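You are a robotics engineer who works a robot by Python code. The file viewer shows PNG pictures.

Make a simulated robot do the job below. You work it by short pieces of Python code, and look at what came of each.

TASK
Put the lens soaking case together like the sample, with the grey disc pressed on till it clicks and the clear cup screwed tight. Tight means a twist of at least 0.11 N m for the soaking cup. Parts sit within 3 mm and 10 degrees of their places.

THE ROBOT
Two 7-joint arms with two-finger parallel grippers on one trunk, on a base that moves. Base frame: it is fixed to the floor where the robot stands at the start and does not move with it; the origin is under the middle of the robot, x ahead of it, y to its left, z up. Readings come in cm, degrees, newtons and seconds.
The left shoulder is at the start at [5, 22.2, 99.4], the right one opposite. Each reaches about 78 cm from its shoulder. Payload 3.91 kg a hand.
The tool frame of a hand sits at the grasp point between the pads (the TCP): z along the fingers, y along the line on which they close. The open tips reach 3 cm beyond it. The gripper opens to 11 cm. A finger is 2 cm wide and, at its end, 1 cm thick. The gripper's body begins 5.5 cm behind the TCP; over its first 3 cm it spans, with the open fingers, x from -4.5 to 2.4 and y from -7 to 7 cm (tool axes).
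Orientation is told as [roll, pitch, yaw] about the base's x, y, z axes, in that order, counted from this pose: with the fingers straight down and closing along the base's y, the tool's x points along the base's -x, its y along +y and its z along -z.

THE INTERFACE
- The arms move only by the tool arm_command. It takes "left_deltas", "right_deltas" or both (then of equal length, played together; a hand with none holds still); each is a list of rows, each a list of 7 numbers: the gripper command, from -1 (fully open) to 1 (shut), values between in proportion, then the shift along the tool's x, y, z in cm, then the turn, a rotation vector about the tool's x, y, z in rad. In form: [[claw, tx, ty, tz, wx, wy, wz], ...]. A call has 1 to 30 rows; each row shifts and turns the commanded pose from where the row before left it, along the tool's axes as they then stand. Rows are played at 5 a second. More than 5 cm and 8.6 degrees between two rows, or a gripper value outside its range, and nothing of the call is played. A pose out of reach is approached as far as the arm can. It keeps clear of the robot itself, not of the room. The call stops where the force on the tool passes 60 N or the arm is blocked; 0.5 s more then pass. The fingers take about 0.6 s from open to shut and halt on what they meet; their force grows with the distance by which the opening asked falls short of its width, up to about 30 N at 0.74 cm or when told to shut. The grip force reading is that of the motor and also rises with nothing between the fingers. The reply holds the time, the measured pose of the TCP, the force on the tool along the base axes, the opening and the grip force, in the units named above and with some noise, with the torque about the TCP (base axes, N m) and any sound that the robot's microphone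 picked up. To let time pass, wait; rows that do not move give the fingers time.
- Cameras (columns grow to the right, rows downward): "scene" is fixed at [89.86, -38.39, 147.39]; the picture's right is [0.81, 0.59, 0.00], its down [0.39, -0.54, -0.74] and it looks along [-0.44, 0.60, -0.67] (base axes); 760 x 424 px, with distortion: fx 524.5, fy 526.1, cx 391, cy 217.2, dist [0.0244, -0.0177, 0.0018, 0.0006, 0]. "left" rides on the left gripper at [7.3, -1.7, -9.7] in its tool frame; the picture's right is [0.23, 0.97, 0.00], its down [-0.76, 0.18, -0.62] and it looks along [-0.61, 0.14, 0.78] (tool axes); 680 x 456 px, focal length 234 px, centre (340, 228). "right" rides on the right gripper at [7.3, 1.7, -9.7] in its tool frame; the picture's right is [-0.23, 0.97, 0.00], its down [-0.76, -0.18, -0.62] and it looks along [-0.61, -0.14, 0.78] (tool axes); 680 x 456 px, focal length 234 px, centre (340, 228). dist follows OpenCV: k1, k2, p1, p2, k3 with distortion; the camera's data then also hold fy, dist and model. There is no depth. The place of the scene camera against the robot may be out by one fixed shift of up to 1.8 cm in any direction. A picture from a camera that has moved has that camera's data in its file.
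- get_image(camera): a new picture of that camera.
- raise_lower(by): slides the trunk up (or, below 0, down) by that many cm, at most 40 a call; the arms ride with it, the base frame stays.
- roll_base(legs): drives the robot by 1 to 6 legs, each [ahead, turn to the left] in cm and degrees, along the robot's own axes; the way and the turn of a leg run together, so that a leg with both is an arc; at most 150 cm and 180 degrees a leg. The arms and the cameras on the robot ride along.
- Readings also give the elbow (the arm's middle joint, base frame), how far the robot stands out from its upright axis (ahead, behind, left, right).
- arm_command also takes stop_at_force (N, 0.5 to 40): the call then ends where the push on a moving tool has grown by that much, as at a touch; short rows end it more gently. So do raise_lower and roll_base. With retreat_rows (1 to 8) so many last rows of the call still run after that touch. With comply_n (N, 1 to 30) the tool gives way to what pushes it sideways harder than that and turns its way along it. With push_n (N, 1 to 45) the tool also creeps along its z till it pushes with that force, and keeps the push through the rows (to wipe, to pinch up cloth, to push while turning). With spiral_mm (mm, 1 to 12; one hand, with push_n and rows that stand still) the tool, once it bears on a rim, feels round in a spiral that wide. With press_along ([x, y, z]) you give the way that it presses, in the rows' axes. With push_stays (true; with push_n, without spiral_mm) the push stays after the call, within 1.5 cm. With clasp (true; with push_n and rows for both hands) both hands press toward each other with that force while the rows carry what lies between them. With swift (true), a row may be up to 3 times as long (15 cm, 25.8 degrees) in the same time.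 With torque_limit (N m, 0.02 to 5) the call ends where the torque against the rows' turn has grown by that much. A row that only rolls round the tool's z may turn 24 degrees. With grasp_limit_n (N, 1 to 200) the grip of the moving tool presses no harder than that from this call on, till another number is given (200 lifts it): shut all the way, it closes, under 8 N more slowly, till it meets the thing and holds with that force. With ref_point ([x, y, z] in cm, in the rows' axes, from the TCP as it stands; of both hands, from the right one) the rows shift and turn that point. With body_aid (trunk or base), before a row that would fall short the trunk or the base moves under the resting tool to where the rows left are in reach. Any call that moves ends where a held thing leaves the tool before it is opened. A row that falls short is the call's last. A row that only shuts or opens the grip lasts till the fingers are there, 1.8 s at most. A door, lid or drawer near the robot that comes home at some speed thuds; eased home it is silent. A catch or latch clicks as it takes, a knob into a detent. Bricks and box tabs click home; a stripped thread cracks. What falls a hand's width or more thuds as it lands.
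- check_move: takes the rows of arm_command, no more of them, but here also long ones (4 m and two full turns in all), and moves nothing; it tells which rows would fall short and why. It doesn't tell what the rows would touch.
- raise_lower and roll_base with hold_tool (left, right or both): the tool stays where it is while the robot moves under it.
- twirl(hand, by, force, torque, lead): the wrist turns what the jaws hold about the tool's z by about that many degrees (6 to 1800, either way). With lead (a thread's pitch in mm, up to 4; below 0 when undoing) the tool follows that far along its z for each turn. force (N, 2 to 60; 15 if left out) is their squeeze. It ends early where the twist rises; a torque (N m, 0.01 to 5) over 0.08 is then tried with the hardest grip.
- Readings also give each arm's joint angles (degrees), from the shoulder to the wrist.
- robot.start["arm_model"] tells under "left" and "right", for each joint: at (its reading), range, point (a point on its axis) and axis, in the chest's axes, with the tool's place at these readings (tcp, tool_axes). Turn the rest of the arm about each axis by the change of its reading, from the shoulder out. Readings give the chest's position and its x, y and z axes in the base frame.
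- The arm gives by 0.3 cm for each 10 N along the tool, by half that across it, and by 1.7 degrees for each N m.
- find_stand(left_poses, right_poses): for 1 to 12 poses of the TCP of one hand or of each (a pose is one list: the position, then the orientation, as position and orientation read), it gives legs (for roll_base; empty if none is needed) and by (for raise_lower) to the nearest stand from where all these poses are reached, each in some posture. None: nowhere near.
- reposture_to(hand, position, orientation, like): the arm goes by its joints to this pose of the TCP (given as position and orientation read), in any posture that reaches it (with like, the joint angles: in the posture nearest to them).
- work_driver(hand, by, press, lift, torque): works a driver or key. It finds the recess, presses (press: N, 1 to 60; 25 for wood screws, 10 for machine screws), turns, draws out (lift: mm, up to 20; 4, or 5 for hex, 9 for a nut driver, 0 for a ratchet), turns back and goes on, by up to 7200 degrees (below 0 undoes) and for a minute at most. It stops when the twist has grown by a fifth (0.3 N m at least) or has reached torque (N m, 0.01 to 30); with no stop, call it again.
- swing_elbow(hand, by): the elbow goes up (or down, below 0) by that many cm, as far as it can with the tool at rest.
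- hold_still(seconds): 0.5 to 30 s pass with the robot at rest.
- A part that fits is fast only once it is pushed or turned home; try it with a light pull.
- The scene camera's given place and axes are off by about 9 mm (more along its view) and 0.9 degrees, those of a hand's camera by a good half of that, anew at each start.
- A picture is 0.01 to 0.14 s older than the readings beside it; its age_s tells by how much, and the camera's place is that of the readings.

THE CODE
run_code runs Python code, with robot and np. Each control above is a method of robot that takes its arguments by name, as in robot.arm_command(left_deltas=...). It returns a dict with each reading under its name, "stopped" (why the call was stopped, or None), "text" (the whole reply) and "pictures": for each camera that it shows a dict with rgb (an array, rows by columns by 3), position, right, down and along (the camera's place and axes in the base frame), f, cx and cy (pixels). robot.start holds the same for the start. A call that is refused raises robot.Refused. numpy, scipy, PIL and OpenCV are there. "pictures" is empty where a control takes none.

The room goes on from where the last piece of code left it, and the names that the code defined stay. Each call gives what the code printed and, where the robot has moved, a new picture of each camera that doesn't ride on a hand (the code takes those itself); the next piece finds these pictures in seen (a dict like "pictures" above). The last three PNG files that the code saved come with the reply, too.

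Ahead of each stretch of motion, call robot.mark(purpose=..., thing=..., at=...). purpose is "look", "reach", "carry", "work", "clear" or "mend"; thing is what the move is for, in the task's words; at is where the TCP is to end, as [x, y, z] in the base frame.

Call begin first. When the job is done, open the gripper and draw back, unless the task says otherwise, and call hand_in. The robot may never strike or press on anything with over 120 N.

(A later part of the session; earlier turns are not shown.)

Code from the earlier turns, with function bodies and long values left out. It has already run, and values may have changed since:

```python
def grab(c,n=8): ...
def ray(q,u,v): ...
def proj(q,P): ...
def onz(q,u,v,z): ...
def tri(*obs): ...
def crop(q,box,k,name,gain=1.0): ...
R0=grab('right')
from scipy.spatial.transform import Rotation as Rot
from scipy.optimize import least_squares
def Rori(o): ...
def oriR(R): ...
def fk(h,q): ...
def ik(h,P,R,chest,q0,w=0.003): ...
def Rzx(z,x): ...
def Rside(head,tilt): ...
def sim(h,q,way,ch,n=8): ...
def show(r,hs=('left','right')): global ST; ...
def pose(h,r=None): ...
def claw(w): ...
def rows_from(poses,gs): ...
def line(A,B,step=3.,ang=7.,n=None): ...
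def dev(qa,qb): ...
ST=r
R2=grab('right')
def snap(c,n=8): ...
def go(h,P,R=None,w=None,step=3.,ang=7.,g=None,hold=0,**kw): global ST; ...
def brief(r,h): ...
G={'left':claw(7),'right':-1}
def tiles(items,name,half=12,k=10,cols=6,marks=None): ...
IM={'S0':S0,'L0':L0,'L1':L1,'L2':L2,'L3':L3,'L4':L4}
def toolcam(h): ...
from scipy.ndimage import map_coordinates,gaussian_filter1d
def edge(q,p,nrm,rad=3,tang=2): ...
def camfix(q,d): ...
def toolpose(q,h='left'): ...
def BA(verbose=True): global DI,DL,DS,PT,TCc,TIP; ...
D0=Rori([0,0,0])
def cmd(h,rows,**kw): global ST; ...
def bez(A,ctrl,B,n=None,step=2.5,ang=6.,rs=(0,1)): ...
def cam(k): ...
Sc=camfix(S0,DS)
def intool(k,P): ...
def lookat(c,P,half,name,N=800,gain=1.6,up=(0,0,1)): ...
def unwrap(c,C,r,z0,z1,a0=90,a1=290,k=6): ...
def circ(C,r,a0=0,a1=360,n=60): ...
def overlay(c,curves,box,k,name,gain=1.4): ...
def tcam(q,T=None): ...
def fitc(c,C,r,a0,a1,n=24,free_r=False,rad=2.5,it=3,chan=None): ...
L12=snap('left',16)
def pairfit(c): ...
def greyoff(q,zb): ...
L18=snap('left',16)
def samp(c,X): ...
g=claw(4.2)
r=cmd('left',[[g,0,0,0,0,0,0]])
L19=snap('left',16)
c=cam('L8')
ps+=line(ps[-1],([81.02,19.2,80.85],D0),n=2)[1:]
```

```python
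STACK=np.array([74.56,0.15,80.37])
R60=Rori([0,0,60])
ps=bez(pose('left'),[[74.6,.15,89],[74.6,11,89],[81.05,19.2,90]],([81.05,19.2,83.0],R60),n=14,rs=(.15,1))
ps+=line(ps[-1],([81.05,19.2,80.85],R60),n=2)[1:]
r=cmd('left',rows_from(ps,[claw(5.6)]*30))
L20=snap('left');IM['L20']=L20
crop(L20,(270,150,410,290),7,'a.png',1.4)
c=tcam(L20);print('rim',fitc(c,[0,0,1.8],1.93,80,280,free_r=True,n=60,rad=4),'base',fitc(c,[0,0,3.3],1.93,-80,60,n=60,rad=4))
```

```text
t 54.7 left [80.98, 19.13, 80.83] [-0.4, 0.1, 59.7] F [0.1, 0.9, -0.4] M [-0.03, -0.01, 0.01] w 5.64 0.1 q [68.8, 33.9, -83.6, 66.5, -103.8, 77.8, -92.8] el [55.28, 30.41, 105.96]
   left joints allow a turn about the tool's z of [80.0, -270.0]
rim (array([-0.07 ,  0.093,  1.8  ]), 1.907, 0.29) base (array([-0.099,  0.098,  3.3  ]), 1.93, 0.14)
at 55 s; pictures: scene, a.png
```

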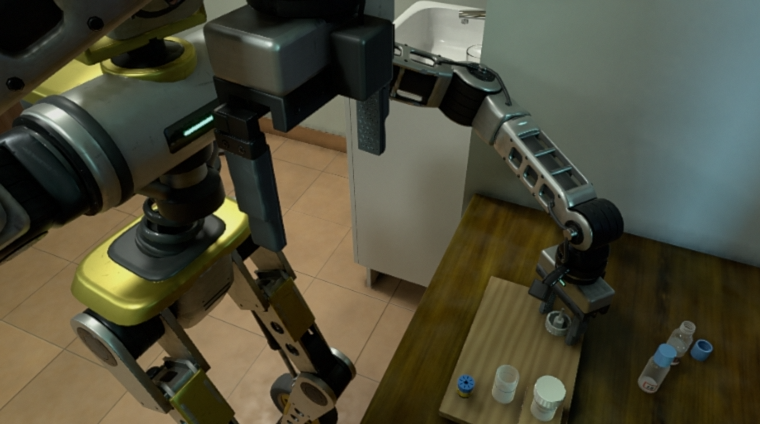

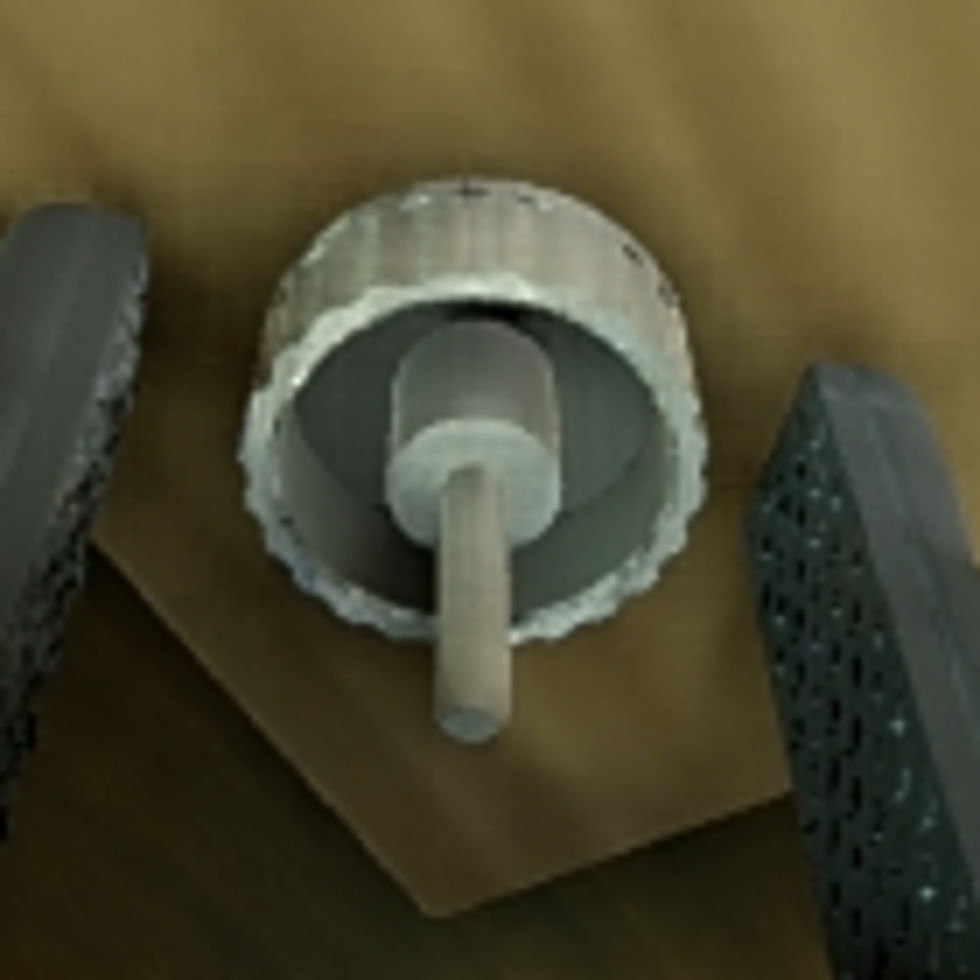

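```python
r=cmd('left',[[claw(5.6),-.07,.09,0,0,0,0],[1,0,0,0,0,0,0]],grasp_limit_n=20)
L21=snap('left');c=tcam(L21)
print('rim',fitc(c,[0,0,1.8],1.91,100,260,n=60,rad=4),'base',fitc(c,[0,0,3.3],1.91,-70,50,n=60,rad=4),'tip',onz(TCc,336.6,252.9,-1.3))
crop(L21,(270,150,410,290),6,'a.png',1.4)
ch=(np.array(ST['chest position']),5.4)
ql=np.array(ST['left_joint angles']);qr=np.array(ST['right_joint angles'])
def hand(M,head,el,roll):
    RL=Rside(head,90+el)@Rot.from_euler('z',roll,degrees=True).as_matrix();d=RL[:,2]
    x=RL[:,1] if RL[0,1]<0 else -RL[:,1]
    RR=Rzx(-d,x);return (np.array(M)-3.3*d,RL),(np.array(M)+1.6*d,RR)
for M,head,el,roll in [([66,-3,99],-85,0,0),([66,-3,99],-85,0,30),([66,-3,99],-85,0,-30),([68,-3,99],-75,15,30),([68,-3,99],-75,15,0),([70,-3,99],-70,20,20)]:
    HL,HR=hand(M,head,el,roll);print('==',M,head,el,roll,HL[1][:,0],HR[1][:,0])
    sim('left',ql,[('s',*pose('left')),('hand',*HL),('back',HL[0]-8*HL[1][:,2],HL[1]),('cup',[77.3,3.4,81],Rside(0,76))],ch)
    sim('right',qr,[('s',*pose('right')),('pre',HR[0]-5*HR[1][:,2],HR[1]),('hand',*HR),('over',[74.5,0,88],D0),('in',[74.5,0,84],D0)],ch)
```

```text
t 55.9 left [80.97, 19.18, 80.78] [-0.4, 0.1, 59.7] F [-0.8, 0.9, -0.1] M [0.01, 0.03, 0.01] w 3.71 17.3 q [68.7, 34.0, -83.6, 66.5, -103.9, 77.7, -92.8] el [55.29, 30.53, 106.29]
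   left joints allow a turn about the tool's z of [80.0, -270.0]
rim (array([-0.08 ,  0.009,  1.8  ]), 1.91, 0.36) base (array([-0.059,  0.002,  3.3  ]), 1.91, 0.1) tip [ 0.074  0.018 -1.3  ]
== [66, -3, 99] -85 0 0 [ 0. -0.  1.] [-0.996 -0.087 -0.   ]
hand [ 32.  53. -51. 112. -34.  43. -89.] 0.0 [41.447 37.142 99.814] 38
back [ 24.  62. -41. 108. -25.  56. -96.] 0.0 [ 37.522  39.634 102.267] 40
cup [  10.   21.  -51.   99.  -50.  -46. -103.] 0.0 [37.973 23.201 87.797] 40
pre [  29.   48.  -47.  113.  -43.   41. -172.] 0.0 [ 49.969 -50.818  97.565] -45
hand [  19.   28.  -33.  112.  -72.   51. -154.] 0.0 [ 48.029 -42.765  90.481] -43
over [  72.    2.  -82.   73. -109.   92. -105.] 0.0 [ 65.014 -27.266 106.652] -27
in [  77.    1.  -96.   70. -100.   80. -105.] 0.0 [ 65.486 -26.852 108.582] -27
== [66, -3, 99] -85 0 30 [-0.498 -0.044  0.866] [-0.863 -0.075 -0.5  ]
hand [  28.   51.  -46.  112.  -38.   45. -116.] 0.0 [40.959 36.525 98.658] 38
back [  17.   57.  -30.  108.  -33.   59. -119.] 0.0 [36.762 38.375 99.78 ] 38
cup [   3.   15.  -40.   99.  -51.  -39. -112.] 0.0 [35.129 19.811 86.416] 38
pre [   8.    4.   -2.  116.  -90.   87. -172.] 1.87 [ 43.124 -32.448  86.323] -32
hand [  11.   11.  -17.  115.  -90.   70. -172.] 1.84 [ 44.74  -35.463  87.046] -33
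over [  67.    1.  -74.   73. -117.   97. -108.] 0.0 [ 64.076 -26.781 104.229] -27
in [  76.    1.  -94.   70. -102.   81. -105.] 0.0 [ 65.341 -26.926 107.958] -27
== [66, -3, 99] -85 0 -30 [0.498 0.044 0.866] [-0.863 -0.075  0.5  ]
hand [ 35.  55. -56. 112. -29.  42. -63.] 0.0 [ 41.949  37.67  100.966] 38
back [ 29.  65. -48. 108. -21.  54. -70.] 0.0 [ 38.057  40.231 103.775] 40
cup [ 24.  28. -69.  99. -46. -57. -90.] 0.0 [42.876 26.842 90.911] 40
pre [  42.   54.  -65.  113.  -25.   35. -156.] 0.0 [ 52.321 -52.426 101.839] -45
hand [  32.   40.  -52.  112.  -53.   36. -135.] 0.0 [ 51.964 -47.452  95.808] -47
over [  81.    2.  -94.   73.  -98.   83. -103.] 0.0 [ 65.95  -27.345 110.557] -27
in [  79.    1. -100.   70.  -97.   77. -104.] 0.0 [ 65.682 -26.691 109.58 ] -27
== [68, -3, 99] -75 15 30 [-0.541  0.087  0.837] [-0.803 -0.349 -0.483]
hand [  12.   40.  -34.  108.  -33.   44. -130.] 0.0 [37.305 32.017 92.662] 38
back [  -1.   39.  -15.  105.  -36.   60. -127.] 0.0 [32.303 31.735 91.95 ] 32
cup [  -0.   10.  -35.   99.  -51.  -34. -118.] 0.0 [33.733 17.601 85.92 ] 30
pre [  25.   10.   -9.  105.  -89.   96. -172.] 0.23 [ 51.519 -34.391  89.744] -34
hand [  26.   11.  -20.  105.  -90.   85. -172.] 0.24 [ 51.598 -34.793  89.848] -34
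over [  69.    1.  -77.   73. -114.   95. -107.] 0.0 [ 64.494 -27.023 105.215] -27
in [  76.    1.  -95.   70. -101.   80. -105.] 0.0 [ 65.402 -26.898 108.213] -27
== [68, -3, 99] -75 15 0 [-0.067  0.25   0.966] [-0.966 -0.259  0.   ]
hand [  15.   43.  -39.  108.  -26.   42. -105.] 0.0 [38.114 33.349 94.019] 37
back [   4.   48.  -26.  105.  -23.   55. -107.] 0.0 [33.605 35.175 95.139] 35
cup [   2.   13.  -39.   99.  -51.  -38. -113.] 0.0 [34.768 19.283 86.273] 35
pre [  60.   48.  -70.  104.  -41.   50. -164.] 0.0 [ 57.248 -50.109 105.376] -44
hand [  44.   36.  -52.  104.  -64.   55. -150.] 0.0 [ 56.631 -45.125  98.325] -45
over [  79.    2.  -91.   73. -100.   86. -104.] 0.0 [ 65.772 -27.401 109.555] -27
in [  79.    1.  -99.   70.  -98.   78. -104.] 0.0 [ 65.636 -26.738 109.325] -27
== [70, -3, 99] -70 20 20 [-0.431  0.185  0.883] [-0.843 -0.431 -0.321]
hand [  10.   34.  -31.  105.  -31.   43. -126.] 0.0 [37.018 29.596 90.819] 37
back [  -2.   34.  -15.  102.  -34.   59. -123.] 0.0 [32.031 29.523 90.376] 30
cup [  -0.   10.  -34.   99.  -51.  -34. -118.] 0.0 [33.647 17.448 85.895] 28
pre [  48.   34.  -44.   95.  -63.   74. -172.] 0.01 [ 57.986 -44.439  99.434] -44
hand [  41.   23.  -38.   96.  -75.   76. -167.] 0.0 [ 57.146 -39.733  95.53 ] -40
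over [  74.    2.  -84.   73. -107.   90. -105.] 0.0 [ 65.229 -27.339 107.345] -27
in [  78.    1.  -97.   70.  -99.   79. -104.] 0.0 [ 65.524 -26.828 108.76 ] -27
at 56 s; pictures: scene, a.png
```

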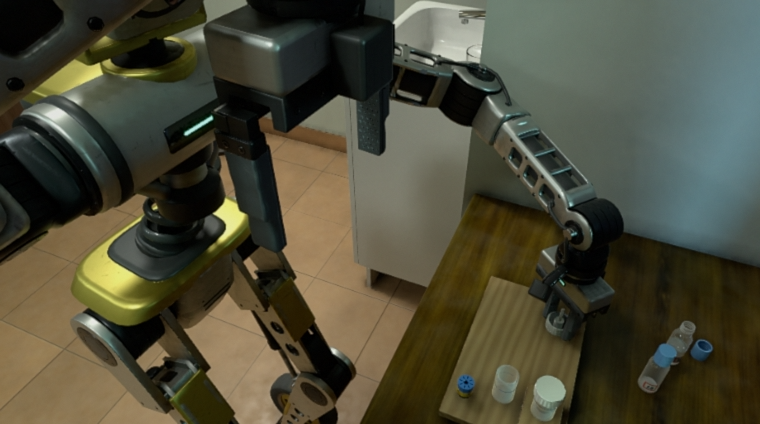

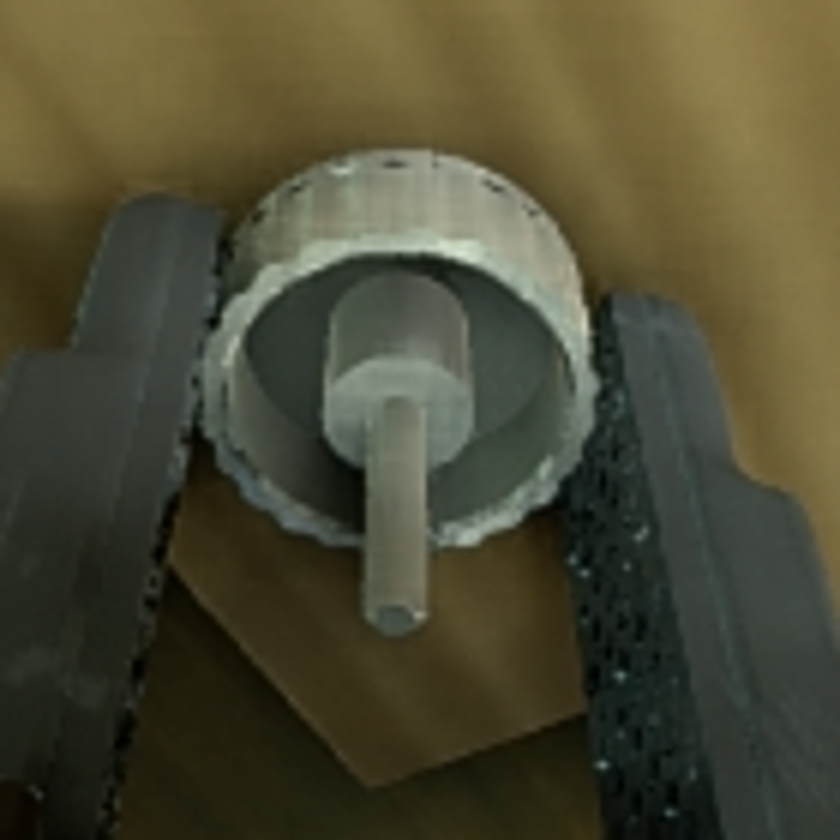

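```python
print('dresser foot',onz(R2,150,88,0),onz(R2,212,150,0))
HL,HR=hand([68,-5,99],-80,10,-25)
pl=bez(pose('left'),[[81,19.2,90],[72,8,97]],HL,n=22,rs=(.12,1))
PRE=(HR[0]-4.5*HR[1][:,2],HR[1])
pr=bez(pose('right'),[[69,-20,108]],PRE,n=22,rs=(0,1))
rl=rows_from(pl,[1]*30);rr=rows_from(pr,[claw(w) for w in np.linspace(11,6,23)[1:]])
print(robot.check_move(left_deltas=rl+[[1,0,0,0,0,0,0]],right_deltas=rr+[[claw(6),0,0,4.5,0,0,0]])['text'])
sim('left',ql,[(i,*p) for i,p in enumerate(pl[::3])],ch,2)
print(max(np.degrees(np.linalg.norm(x[4:])) for x in rl+rr))
```

```text
dresser foot [  43.702 -120.441    0.   ] [  80.567 -111.964    0.   ]
every row is in reach
1 [  72.   36.  -85.   71. -102.   80.  -90.] 0.0 [ 55.071  31.408 107.94 ] 31
2 [ 74.  39. -81.  72. -89.  83. -88.] 0.0 [ 54.349  32.626 108.909] 33
3 [ 72.  43. -75.  75. -72.  83. -83.] 0.0 [ 52.772  34.168 108.58 ] 34
4 [ 65.  48. -70.  82. -56.  76. -76.] 0.0 [ 50.275  35.819 107.057] 36
5 [ 55.  51. -65.  92. -42.  64. -72.] 0.0 [ 47.313  36.926 104.693] 37
6 [ 43.  52. -60. 101. -30.  50. -74.] 0.0 [ 44.657  36.857 101.648] 37
7 [ 32.  48. -54. 107. -23.  41. -79.] 0.0 [42.555 35.534 98.196] 36
7.369554511364872
at 56 s; pictures: scene
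```

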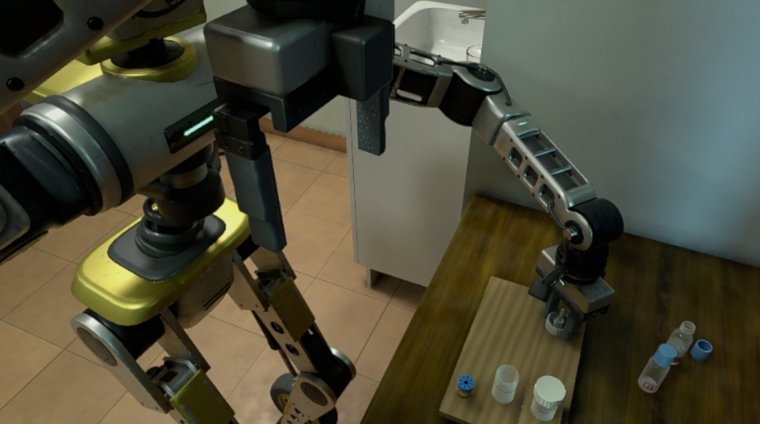

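```python
print('wall corner',onz(cam('L0'),374,117,0),onz(Sc,475.5,194,75.5),onz(cam('L0'),411,210,75.5))
HL,HR=hand([68,-10,99],-75,12,-35)
pl=bez(pose('left'),[[81,19.2,91],[74,4,95]],HL,n=24,rs=(.2,1))
PRE=(HR[0]-4.5*HR[1][:,2],HR[1])
pr=bez(pose('right'),[[69,-22,108]],PRE,n=24,rs=(0,1))
rl=rows_from(pl,[1]*30);rr=rows_from(pr,[claw(w) for w in np.linspace(11,6,25)[1:]])
print(robot.check_move(left_deltas=rl+[[1,0,0,0,0,0,0]],right_deltas=rr+[[claw(6),0,0,4.5,0,0,0]])['text'])
sim('left',ql,[(str(p[0].round()),*p) for i,p in enumerate(pl[::3])],ch,2)
sim('right',qr,[(str(p[0].round()),*p) for i,p in enumerate(pr[::4])],ch,2)
print(max(np.degrees(np.linalg.norm(x[4:])) for x in rl+rr))
```

```text
wall corner [49.735 43.536  0.   ] [52.771 43.994 75.5  ] [52.43  43.931 75.5  ]
every row is in reach
[81. 19. 84.] [  72.   36.  -85.   71. -102.   80.  -90.] 0.0 [ 55.153  31.303 107.934] 31
[80. 17. 87.] [ 77.  37. -86.  78. -99.  84. -85.] 0.0 [ 55.282  31.805 109.769] 32
[78. 13. 91.] [ 76.  39. -80.  77. -82.  84. -79.] 0.0 [ 54.613  32.567 109.668] 33
[76.  8. 93.] [ 71.  42. -75.  81. -65.  78. -71.] 0.0 [ 53.033  33.743 108.095] 34
[73.  4. 95.] [ 61.  45. -69.  89. -52.  66. -64.] 0.0 [ 50.518  34.901 105.335] 35
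[71. -1. 96.] [ 49.  46. -64.  98. -41.  50. -62.] 0.0 [ 47.634  35.17  101.807] 35
[69. -4. 98.] [ 36.  44. -58. 106. -33.  36. -65.] 0.0 [44.773 33.949 97.664] 35
[67. -7. 98.] [ 25.  39. -53. 111. -29.  28. -70.] 0.0 [42.08  31.611 93.861] 33
[ 69. -19. 124.] [ 129.   37.  -91.   90.  -49.  105. -116.] 0.0 [ 57.646 -45.147 131.238] -44
[ 69. -20. 119.] [ 121.   46.  -91.   98.  -46.   94. -115.] 0.0 [ 57.29 -49.27 126.85] -47
[ 69. -20. 113.] [ 109.   56.  -90.  104.  -43.   80. -118.] 0.0 [ 56.088 -52.827 121.371] -51
[ 69. -19. 108.] [  93.   62.  -88.  107.  -37.   68. -127.] 0.0 [ 54.671 -54.735 116.43 ] -54
[ 69. -18. 103.] [  77.   63.  -84.  106.  -30.   59. -138.] 0.0 [ 54.219 -54.867 112.147] -55
[ 70. -16. 100.] [  64.   59.  -78.  104.  -25.   55. -145.] 0.0 [ 54.244 -54.014 108.353] -54
7.956065970349297
at 56 s; pictures: scene
```

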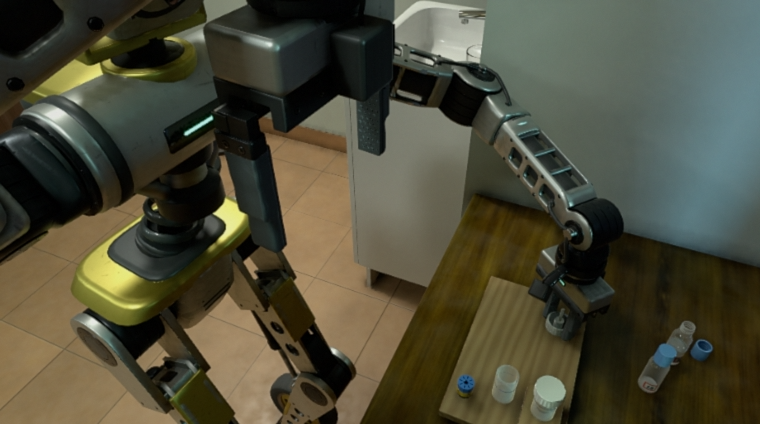

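```python
pl=bez(pose('left'),[[81,19.2,91],[78,2,96]],HL,n=27,rs=(.3,1))
pr=bez(pose('right'),[[69,-22,108]],PRE,n=27,rs=(0,1))
rl=rows_from(pl,[1]*30);rr=rows_from(pr,[claw(w) for w in np.linspace(11,6,28)[1:]])
t=robot.check_move(left_deltas=rl,right_deltas=rr)['text'];print(t)
sim('left',ql,[(str(p[0].round()),*p) for i,p in enumerate(pl[::3])],ch,2)
assert 'every row' in t
robot.mark(purpose='carry',thing='white cap with stem',at=[float(x) for x in HL[0]])
r=robot.arm_command(left_deltas=rl,right_deltas=rr);ST=r;brief(r,'left');brief(r,'right');G['right']=claw(6)
L22=snap('left');R3=snap('right');S3=snap('scene')
crop(L22,(0,0,680,456),2,'a.png');crop(R3,(0,0,680,456),2,'b.png')
PL,RL=pose('left');PR,RR=pose('right');print(RR.T@(PL+RL@[-.06,0,3.3]-PR),RR.T@RL)
```

```text
every row is in reach
[81. 19. 83.] [  72.   35.  -85.   70. -102.   80.  -91.] 0.0 [ 55.228  31.146 107.786] 31
[81. 17. 87.] [  76.   36.  -86.   75. -100.   83.  -87.] 0.0 [ 55.586  31.342 109.512] 31
[80. 14. 90.] [ 80.  35. -87.  80. -97.  85. -80.] 0.0 [ 56.302  30.877 111.182] 31
[78. 10. 92.] [ 78.  36. -81.  77. -80.  84. -75.] 0.0 [ 55.885  31.283 110.609] 31
[76.  5. 94.] [ 73.  38. -75.  80. -65.  77. -67.] 0.0 [ 54.445  32.389 108.541] 32
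[74.  1. 96.] [ 63.  42. -70.  88. -52.  64. -61.] 0.0 [ 51.918  33.663 105.352] 34
[72. -2. 97.] [ 50.  44. -64.  97. -42.  49. -60.] 0.0 [ 48.749  34.19  101.553] 34
[69. -5. 98.] [ 36.  42. -58. 106. -35.  36. -64.] 0.0 [45.314 33.371 97.386] 34
[67. -7. 98.] [ 24.  38. -52. 111. -30.  28. -69.] 0.0 [41.936 31.462 93.673] 33
t 62.0 left [67.14, -6.89, 98.24] [109.8, 53.0, -148.6] F [0.7, 0.7, 0.0] M [0.02, 0.01, -0.01] w 3.71 16.8 q [18.7, 34.4, -44.6, 111.0, -42.9, 31.3, -58.4] el [40.68, 29.83, 91.73]
   left joints allow a turn about the tool's z of [130.0, -320.0]
   right joints allow a turn about the tool's z of [350.0, -50.0]
t 62.0 right [69.46, -15.77, 100.29] [75.5, 34.0, 6.5] F [0.5, 0.4, 0.0] M [-0.02, -0.02, 0.01] w 5.89 0.2 q [74.4, 60.2, -91.5, 104.1, -17.1, 52.7, -151.9] el [55.16, -53.86, 110.91]
   left joints allow a turn about the tool's z of [130.0, -320.0]
   right joints allow a turn about the tool's z of [350.0, -50.0]
[-0.105 -0.124  6.104] [[-0.006  1.    -0.011]
 [ 1.     0.006  0.003]
 [ 0.003 -0.011 -1.   ]]
at 62 s; pictures: scene, a.png, b.png
```

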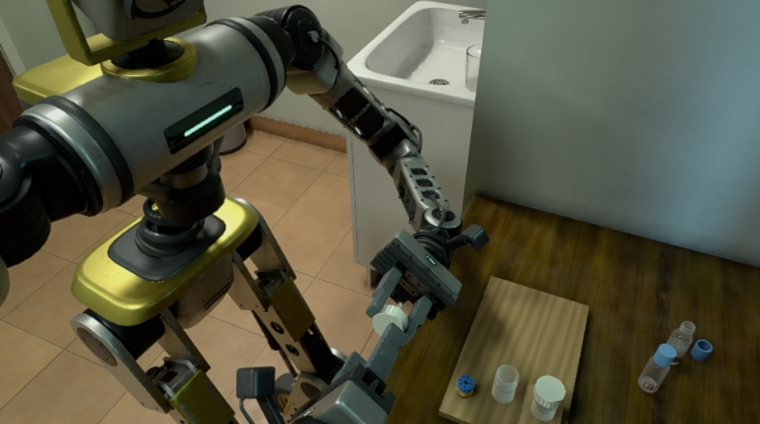

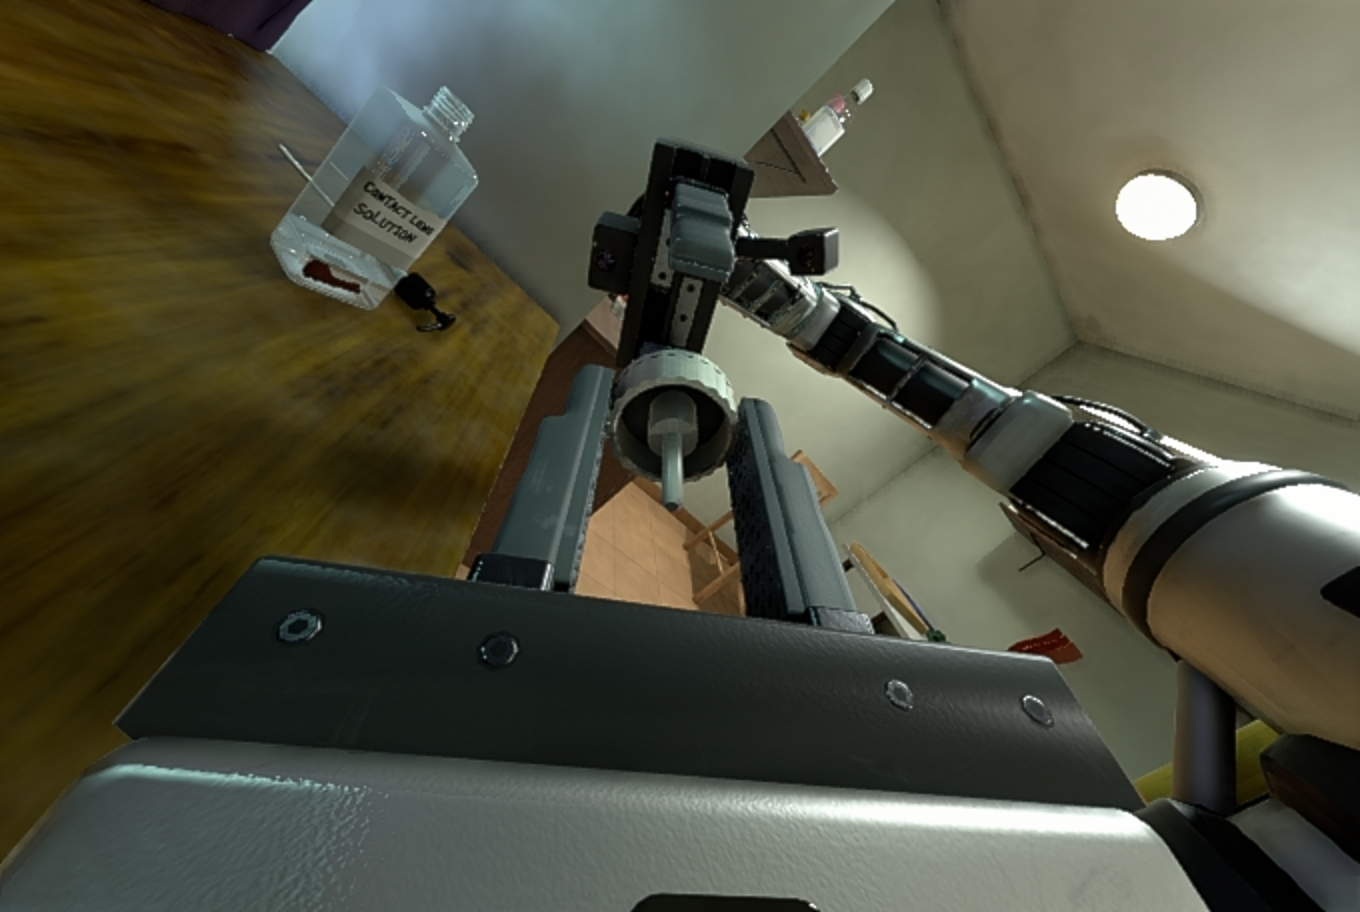

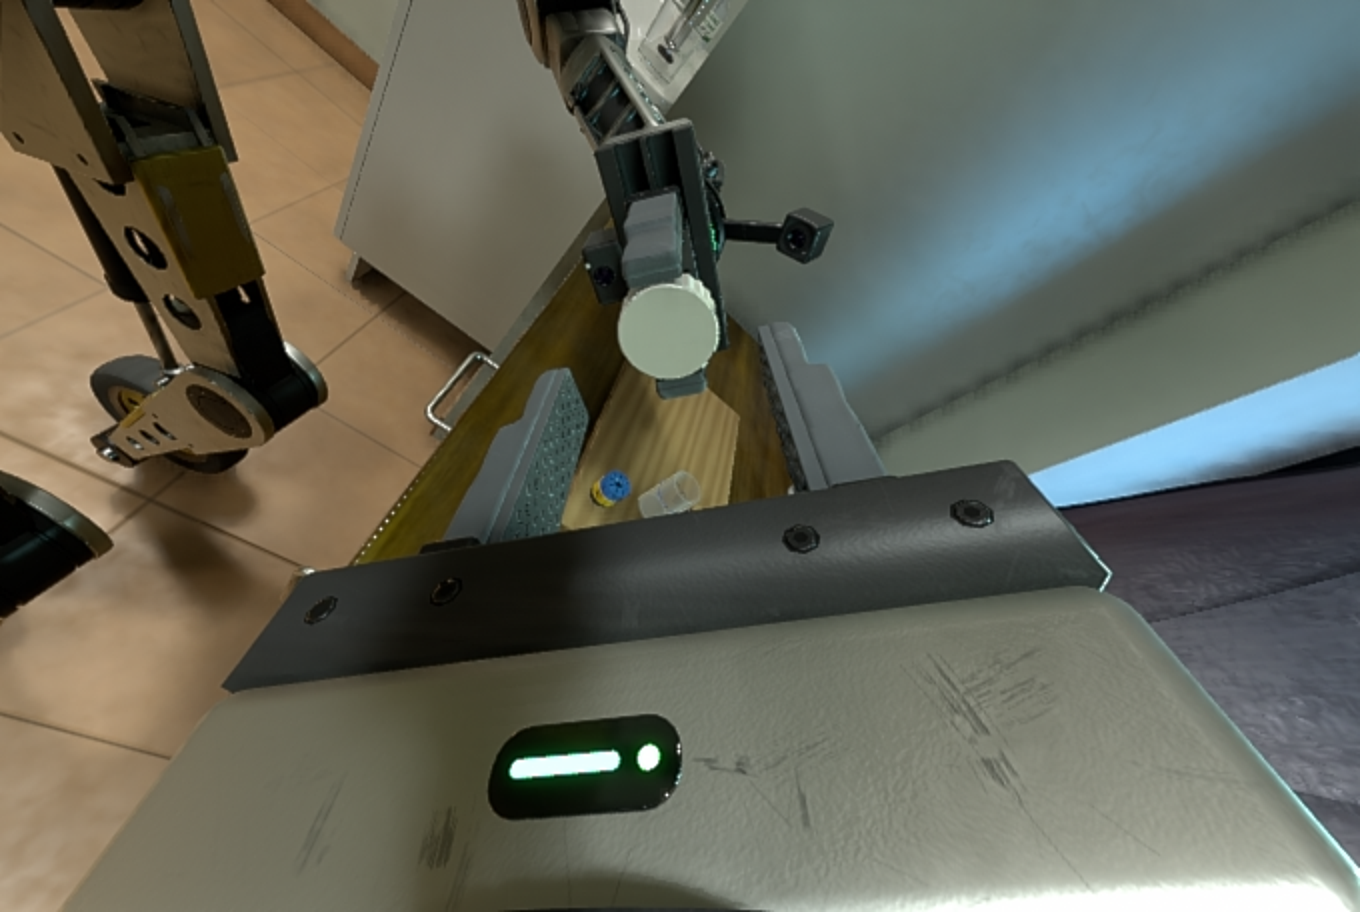

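```python
TR=toolcam('right');R0['st']=robot.start
GP=[([2.27,-4.59,-6.37],(160,304.7)),([2.27,-2.52,-6.37],(222.5,295.2)),([2.27,2.52,-6.37],(400.2,268.8)),([2.27,4.59,-6.37],(485.7,256.2)),
([2.23,5.48,-5.53],(507,229.7)),([2.23,-5.48,-7.39],(115,346.5)),([2.23,5.48,-7.39],(555.5,286))]
FR=[(11.0,1,-1,247.5,192),(11.0,-1,-1,259,215.5),(11.0,1,1,422,154),(11.,-1,1,423,183),(5.89,1,-1,284.5,183.5),(5.89,-1,-1,294,209),(5.89,1,1,378,163.5)]
WP=[(R3,PT['fl']+[0,0,.1],(369.5,209)),(R3,STACK,(307.6,242.5)),(R0,PT['nl']+[0,0,.1],(524.3,198.8)),(R0,PT['nr']+[0,0,.1],(401.8,238.8))]
def calR():
    global DR,TRc
    def f(d):
        T=camfix(TR,d);r=[d[:3]/.4,d[3:]/.008]
        r+=[(proj(T,P)[0]-uv)/1.5 for P,uv in GP]
        r+=[(proj(T,[sx*.98,sy*(w/2+.05),2.95])[0]-(u,v))/.5 for w,sx,sy,u,v in FR]
        r+=[(proj(camfix(q,d),P)[0]-uv)/1. for q,P,uv in WP]
        return np.concatenate(r)
    s=least_squares(f,np.zeros(6),loss='soft_l1',x_scale='jac');DR=s.x;TRc=camfix(TR,DR);print(TRc['position'],np.degrees(DR[3:]),s.fun.round(1))
calR()
tiles([(R3,uv,'') for P,uv in GP]+[(R2 if w>10 else R3,(u,v),'') for w,sx,sy,u,v in FR]+[(q,uv,'') for q,P,uv in WP],'a.png',half=12,k=8,cols=7)
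c=tcam(R3,TRc);print(fitc(c,[-.1,-.1,6.1],1.85,60,300,free_r=True,rad=5))
```

```text
[  7.102   1.98  -10.42 ] [-0.121  0.379 -0.028] [ 0.8  1.4 -1.2 -0.3  0.8 -0.1  0.5  0.5  0.8  0.4  0.8  0.1  0.6 -0.1
 -0.7 -0.2 -2.8 -1.8  0.3 -0.2 -1.5 -0.6  1.6  0.3 -0.4  0.2 -1.8  1.1
 -1.2  0.4  0.9 -0.4  0.4 -0.1  0.2 -1.4  1.4 -0.7  0.6 -0.2  0.4  0.5]
(array([ 0.037, -0.025,  6.1  ]), 1.892, 0.12)
at 62 s; pictures: a.png
```

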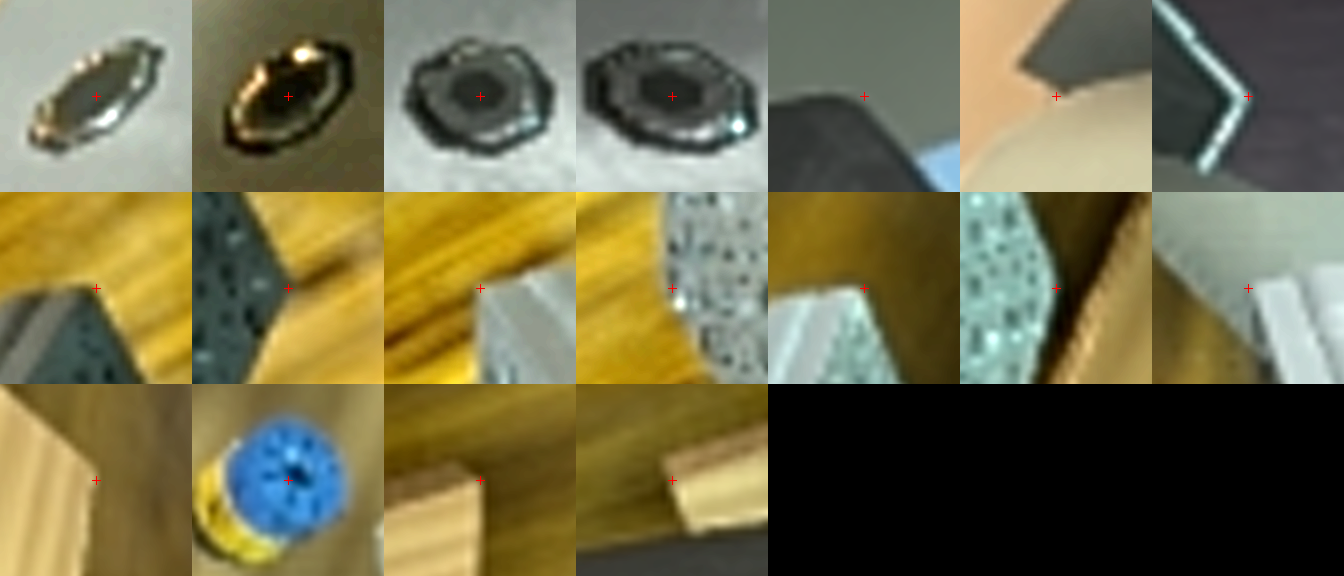

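```python
FR[3]=(11.,-1,1,422,183);FR[6]=(5.89,1,1,378.6,162.8);FR[2]=(11.,1,1,421.5,154.3);WP[1]=(R3,STACK,(308,241.7));GP[5]=([2.23,-5.48,-7.39],(110.5,343));GP[4]=([2.23,5.48,-5.53],(505.5,229.5))
calR();print(fitc(tcam(R3,TRc),[0,0,6.1],1.89,60,300,free_r=True))
robot.mark(purpose='reach',thing='white cap with stem',at=[float(x) for x in HR[0]])
g=claw(5.2)
r=cmd('right',[[g,-.05,-.05,1.4,0,0,0],[g,0,0,1.6,0,0,0],[g,0,0,1.05,.002,.008,0],[g,0,0,.5,0,0,0]])
R4=snap('right');L23=snap('left')
PL,RL=pose('left');PR,RR=pose('right');print(RR.T@(PL+RL@[-.06,0,3.3]-PR),RR.T@RL[:,2])
print(fitc(tcam(R4,TRc),[0,0,1.55],1.89,60,300,free_r=True,rad=5))
crop(R4,(260,130,420,290),6,'a.png',1.2);crop(L23,(260,130,420,290),6,'b.png',1.4)
```

```text
[  7.094   1.988 -10.428] [-0.102  0.386 -0.092] [ 0.8  1.4 -1.2 -0.2  0.8 -0.2  0.2  0.2  0.5  0.2  0.5 -0.1  0.3 -0.2
  0.  -0.1 -0.2  0.2 -0.1 -0.3 -1.7 -1.   1.3  0.   0.3 -0.3 -0.1  1.1
 -1.4  0.2  0.6 -0.6 -1.1  1.3  0.1 -1.3  0.9  0.1  0.6  0.1  0.3  0.6]
(array([ 0.032, -0.02 ,  6.1  ]), 1.893, 0.12)
t 63.1 right [68.3, -11.4, 99.17] [75.5, 34.0, 7.1] F [0.2, 0.0, 1.0] M [-0.02, 0.02, 0.0] w 5.2 0.1 q [74.0, 54.4, -93.3, 105.6, -17.8, 45.8, -151.8] el [57.3, -51.94, 110.04]
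   right joints allow a turn about the tool's z of [360.0, -50.0]
[-0.016  0.016  1.446] [ 0.002 -0.006 -1.   ]
(array([0.108, 0.09 , 1.55 ]), 1.834, 0.22)
at 63 s; pictures: scene, a.png, b.png
```

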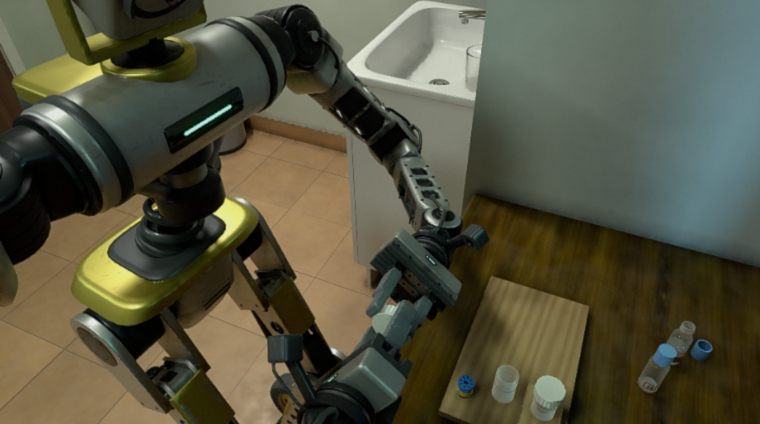

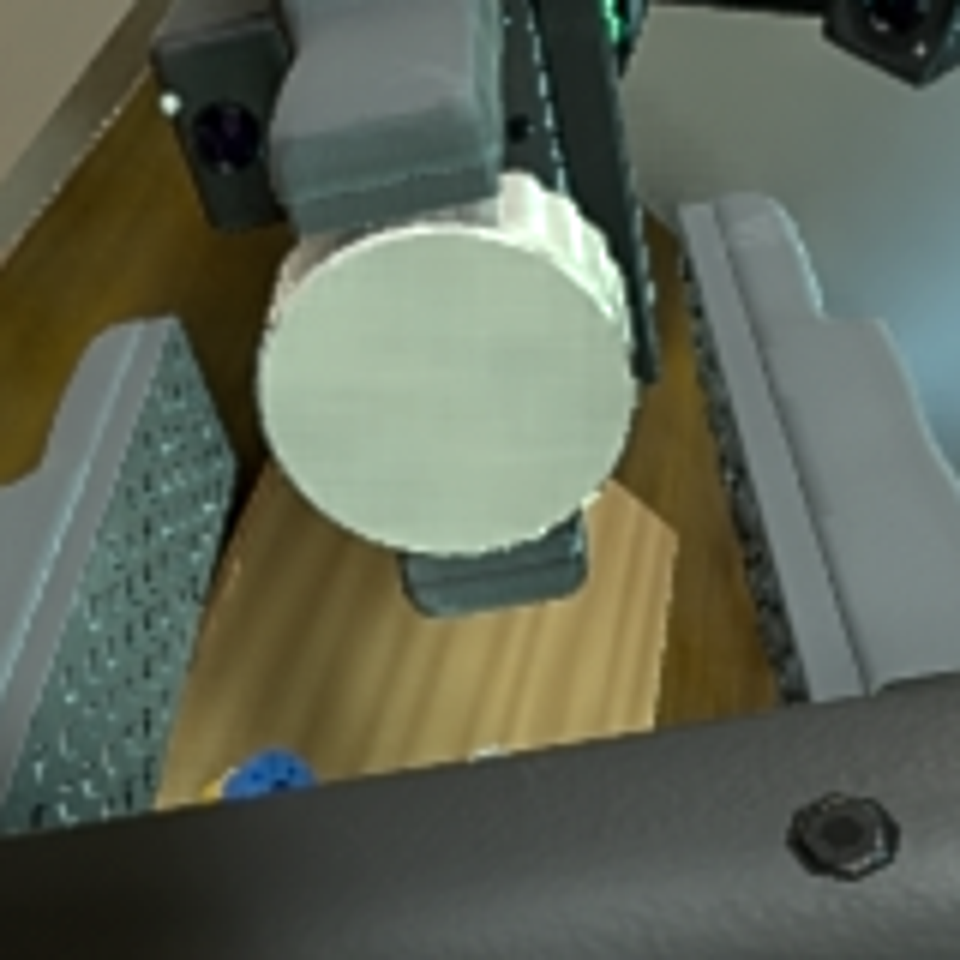

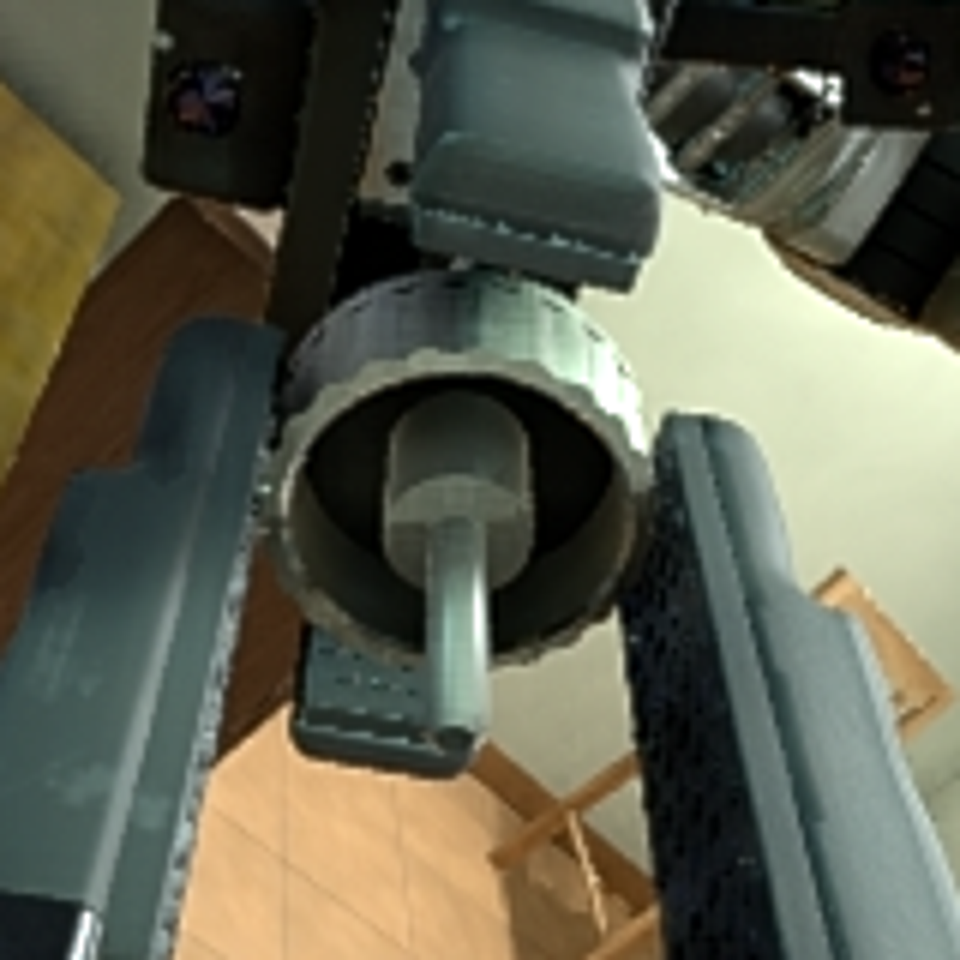

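```python
r=cmd('right',[[g,.04,.06,0,0,0,0],[1,0,0,0,0,0,0]],grasp_limit_n=30)
assert 3.4<r['right_gripper_width']<4 and r['right_finger_force']>10
robot.mark(purpose='clear',thing='white cap with stem',at=[float(x) for x in HL[0]-7*HL[1][:,2]])
r=cmd('left',[[claw(5.6),0,0,0,0,0,0]])
R5=snap('right',16);L24=snap('left',16)
PL,RL=pose('left');PR,RR=pose('right');print(RR.T@(PL+RL@[-.06,0,3.3]-PR),RR.T@RL[:,2])
print(fitc(tcam(R5,TRc),[0,0,1.6],1.85,60,300,free_r=True,rad=3))
crop(R5,(260,130,420,290),6,'a.png',1.2);crop(L24,(260,130,420,290),6,'b.png',1.4)
```

```text
t 64.2 right [68.42, -11.3, 99.2] [75.4, 34.0, 7.1] F [-0.4, 0.1, -0.5] M [-0.02, 0.01, -0.02] w 3.68 30.0 q [74.1, 54.5, -93.3, 105.7, -17.9, 45.7, -151.5] el [57.3, -51.94, 110.04]
   right joints allow a turn about the tool's z of [360.0, -50.0]
t 64.8 left [67.14, -6.9, 98.24] [109.8, 53.1, -148.9] F [0.0, 0.3, 0.1] M [-0.01, -0.01, -0.01] w 5.61 0.1 q [18.6, 34.4, -44.6, 111.0, -42.9, 31.3, -58.4] el [40.75, 29.79, 91.67]
   left_mean force [-0.29, 0.15, -0.17]
   right_mean force [-0.3, -0.61, -0.04]
   left joints allow a turn about the tool's z of [130.0, -320.0]
[ 0.077 -0.101  1.38 ] [ 0.002 -0.008 -1.   ]
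(array([0.054, 0.035, 1.6  ]), 1.87, 0.12)
at 65 s; pictures: scene, a.png, b.png
```

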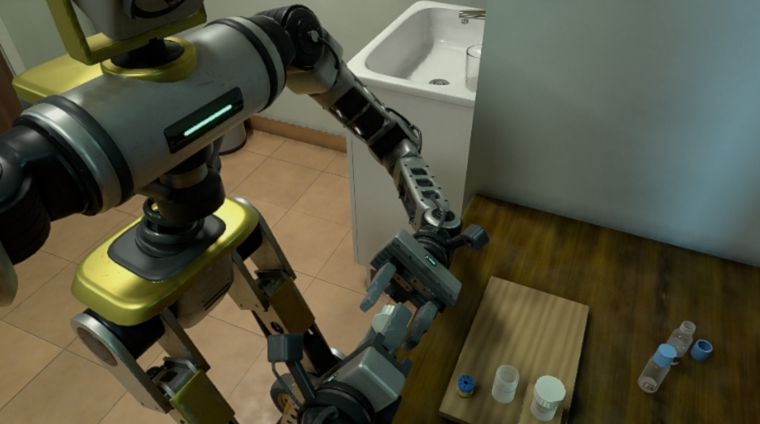

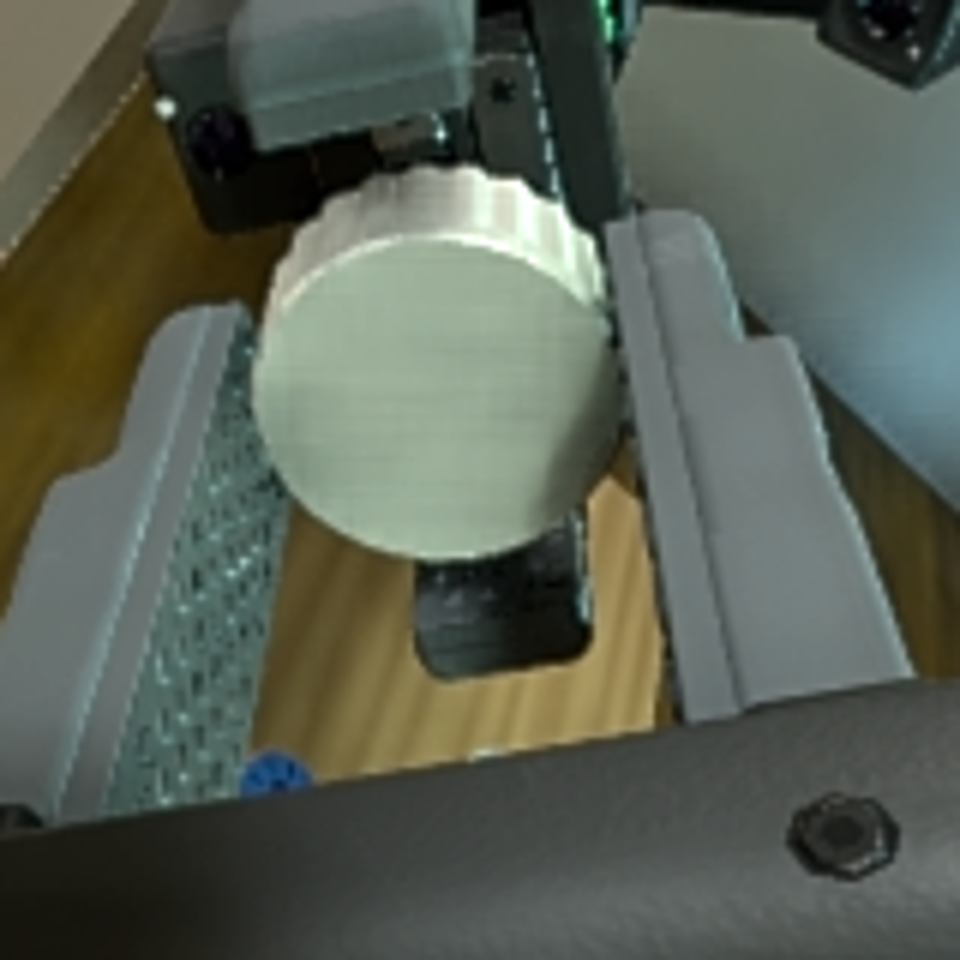

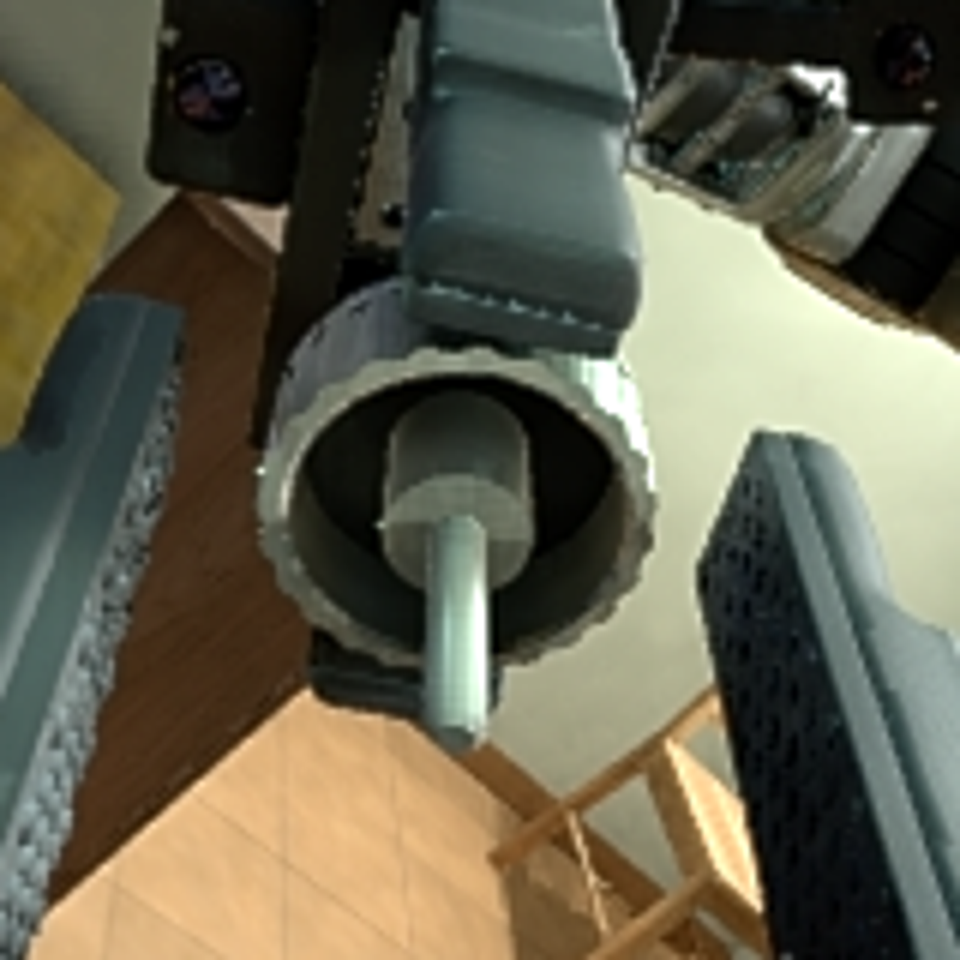

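```python
PL,RL=pose('left');PR,RR=pose('right')
WL=(np.array([69.3,9,83.2]),Rside(-55,80))
pl=bez((PL,RL),[PL-14*RL[:,2],[67,10,90]],WL,n=24,rs=(.2,1))
pr=bez((PR,RR),[PR-7*RR[:,2],[74.56,.15,99]],([74.56,.15,88.3],D0),n=24,rs=(.17,.9))
rl=rows_from(pl,[claw(5.6)]*30);rr=rows_from(pr,[1]*30)
t=robot.check_move(left_deltas=rl,right_deltas=rr)['text'];print(t,max(np.degrees(np.linalg.norm(x[4:])) for x in rl+rr))
sim('left',np.array(ST['left_joint angles']),[(str(p[0].round()),*p) for i,p in enumerate(pl[::4])],ch,2)
for a,b in list(zip(pl,pr))[::2]: print(a[1].T@(b[0]+6.2*b[1][:,2]-a[0]))
assert 'every row' in t
robot.mark(purpose='carry',thing='white cap with stem',at=[74.56,.15,86.5])
r=robot.arm_command(left_deltas=rl,right_deltas=rr);ST=r;brief(r,'left');brief(r,'right')
L25=snap('left');R6=snap('right')
crop(L25,(0,0,680,456),2,'a.png');crop(R6,(0,0,680,456),2,'b.png')
```

```text
every row is in reach 5.696973160448418
[66. -4. 98.] [ 15.  38. -40. 111. -40.  36. -61.] 0.0 [38.508 31.182 92.278] 31
[66.  0. 96.] [  9.  44. -34. 113. -38.  39. -66.] 0.0 [35.901 33.468 93.673] 33
[66.  5. 94.] [  3.  50. -28. 113. -40.  39. -73.] 0.0 [33.339 35.525 95.511] 36
[67.  8. 90.] [ -1.  51. -25. 109. -43.  39. -82.] 0.0 [32.033 35.811 95.826] 36
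[68.  9. 86.] [ -1.  48. -25. 104. -48.  36. -89.] 0.0 [31.947 34.734 94.657] 35
[69.  9. 83.] [ -1.  44. -27. 101. -53.  33. -94.] 0.0 [32.065 33.449 93.406] 34
[ 0.003 -0.068 -1.521]
[ 0.1   -0.135  0.888]
[ 0.85  -0.911  3.083]
[ 1.26  -1.971  3.961]
[ 0.856 -2.976  4.976]
[ 0.301 -3.603  6.26 ]
[-0.21  -3.706  7.701]
[-0.494 -3.26   9.057]
[-0.476 -2.42  10.081]
[-0.227 -1.435 10.71 ]
[ 0.147 -0.486 11.066]
[ 0.474  0.251 10.733]
[ 0.699  0.767 10.302]
t 70.0 left [69.56, 8.88, 83.21] [-1.0, 80.0, 124.0] F [-0.4, -0.3, 0.4] M [-0.01, 0.0, 0.0] w 5.61 0.1 q [-0.2, 44.5, -27.6, 100.7, -52.4, 32.2, -94.8] el [32.33, 33.68, 93.43]
   left joints allow a turn about the tool's z of [90.0, -350.0]
   right joints allow a turn about the tool's z of [290.0, -60.0]
t 70.0 right [74.59, 0.04, 88.46] [0.1, 0.0, 0.0] F [0.0, -0.2, -0.2] M [0.0, -0.01, 0.02] w 3.68 30.5 q [103.3, -5.9, -126.4, 72.9, -62.9, 59.9, -107.7] el [65.24, -23.47, 121.37]
   left joints allow a turn about the tool's z of [90.0, -350.0]
   right joints allow a turn about the tool's z of [290.0, -60.0]
at 70 s; pictures: scene, a.png, b.png
```

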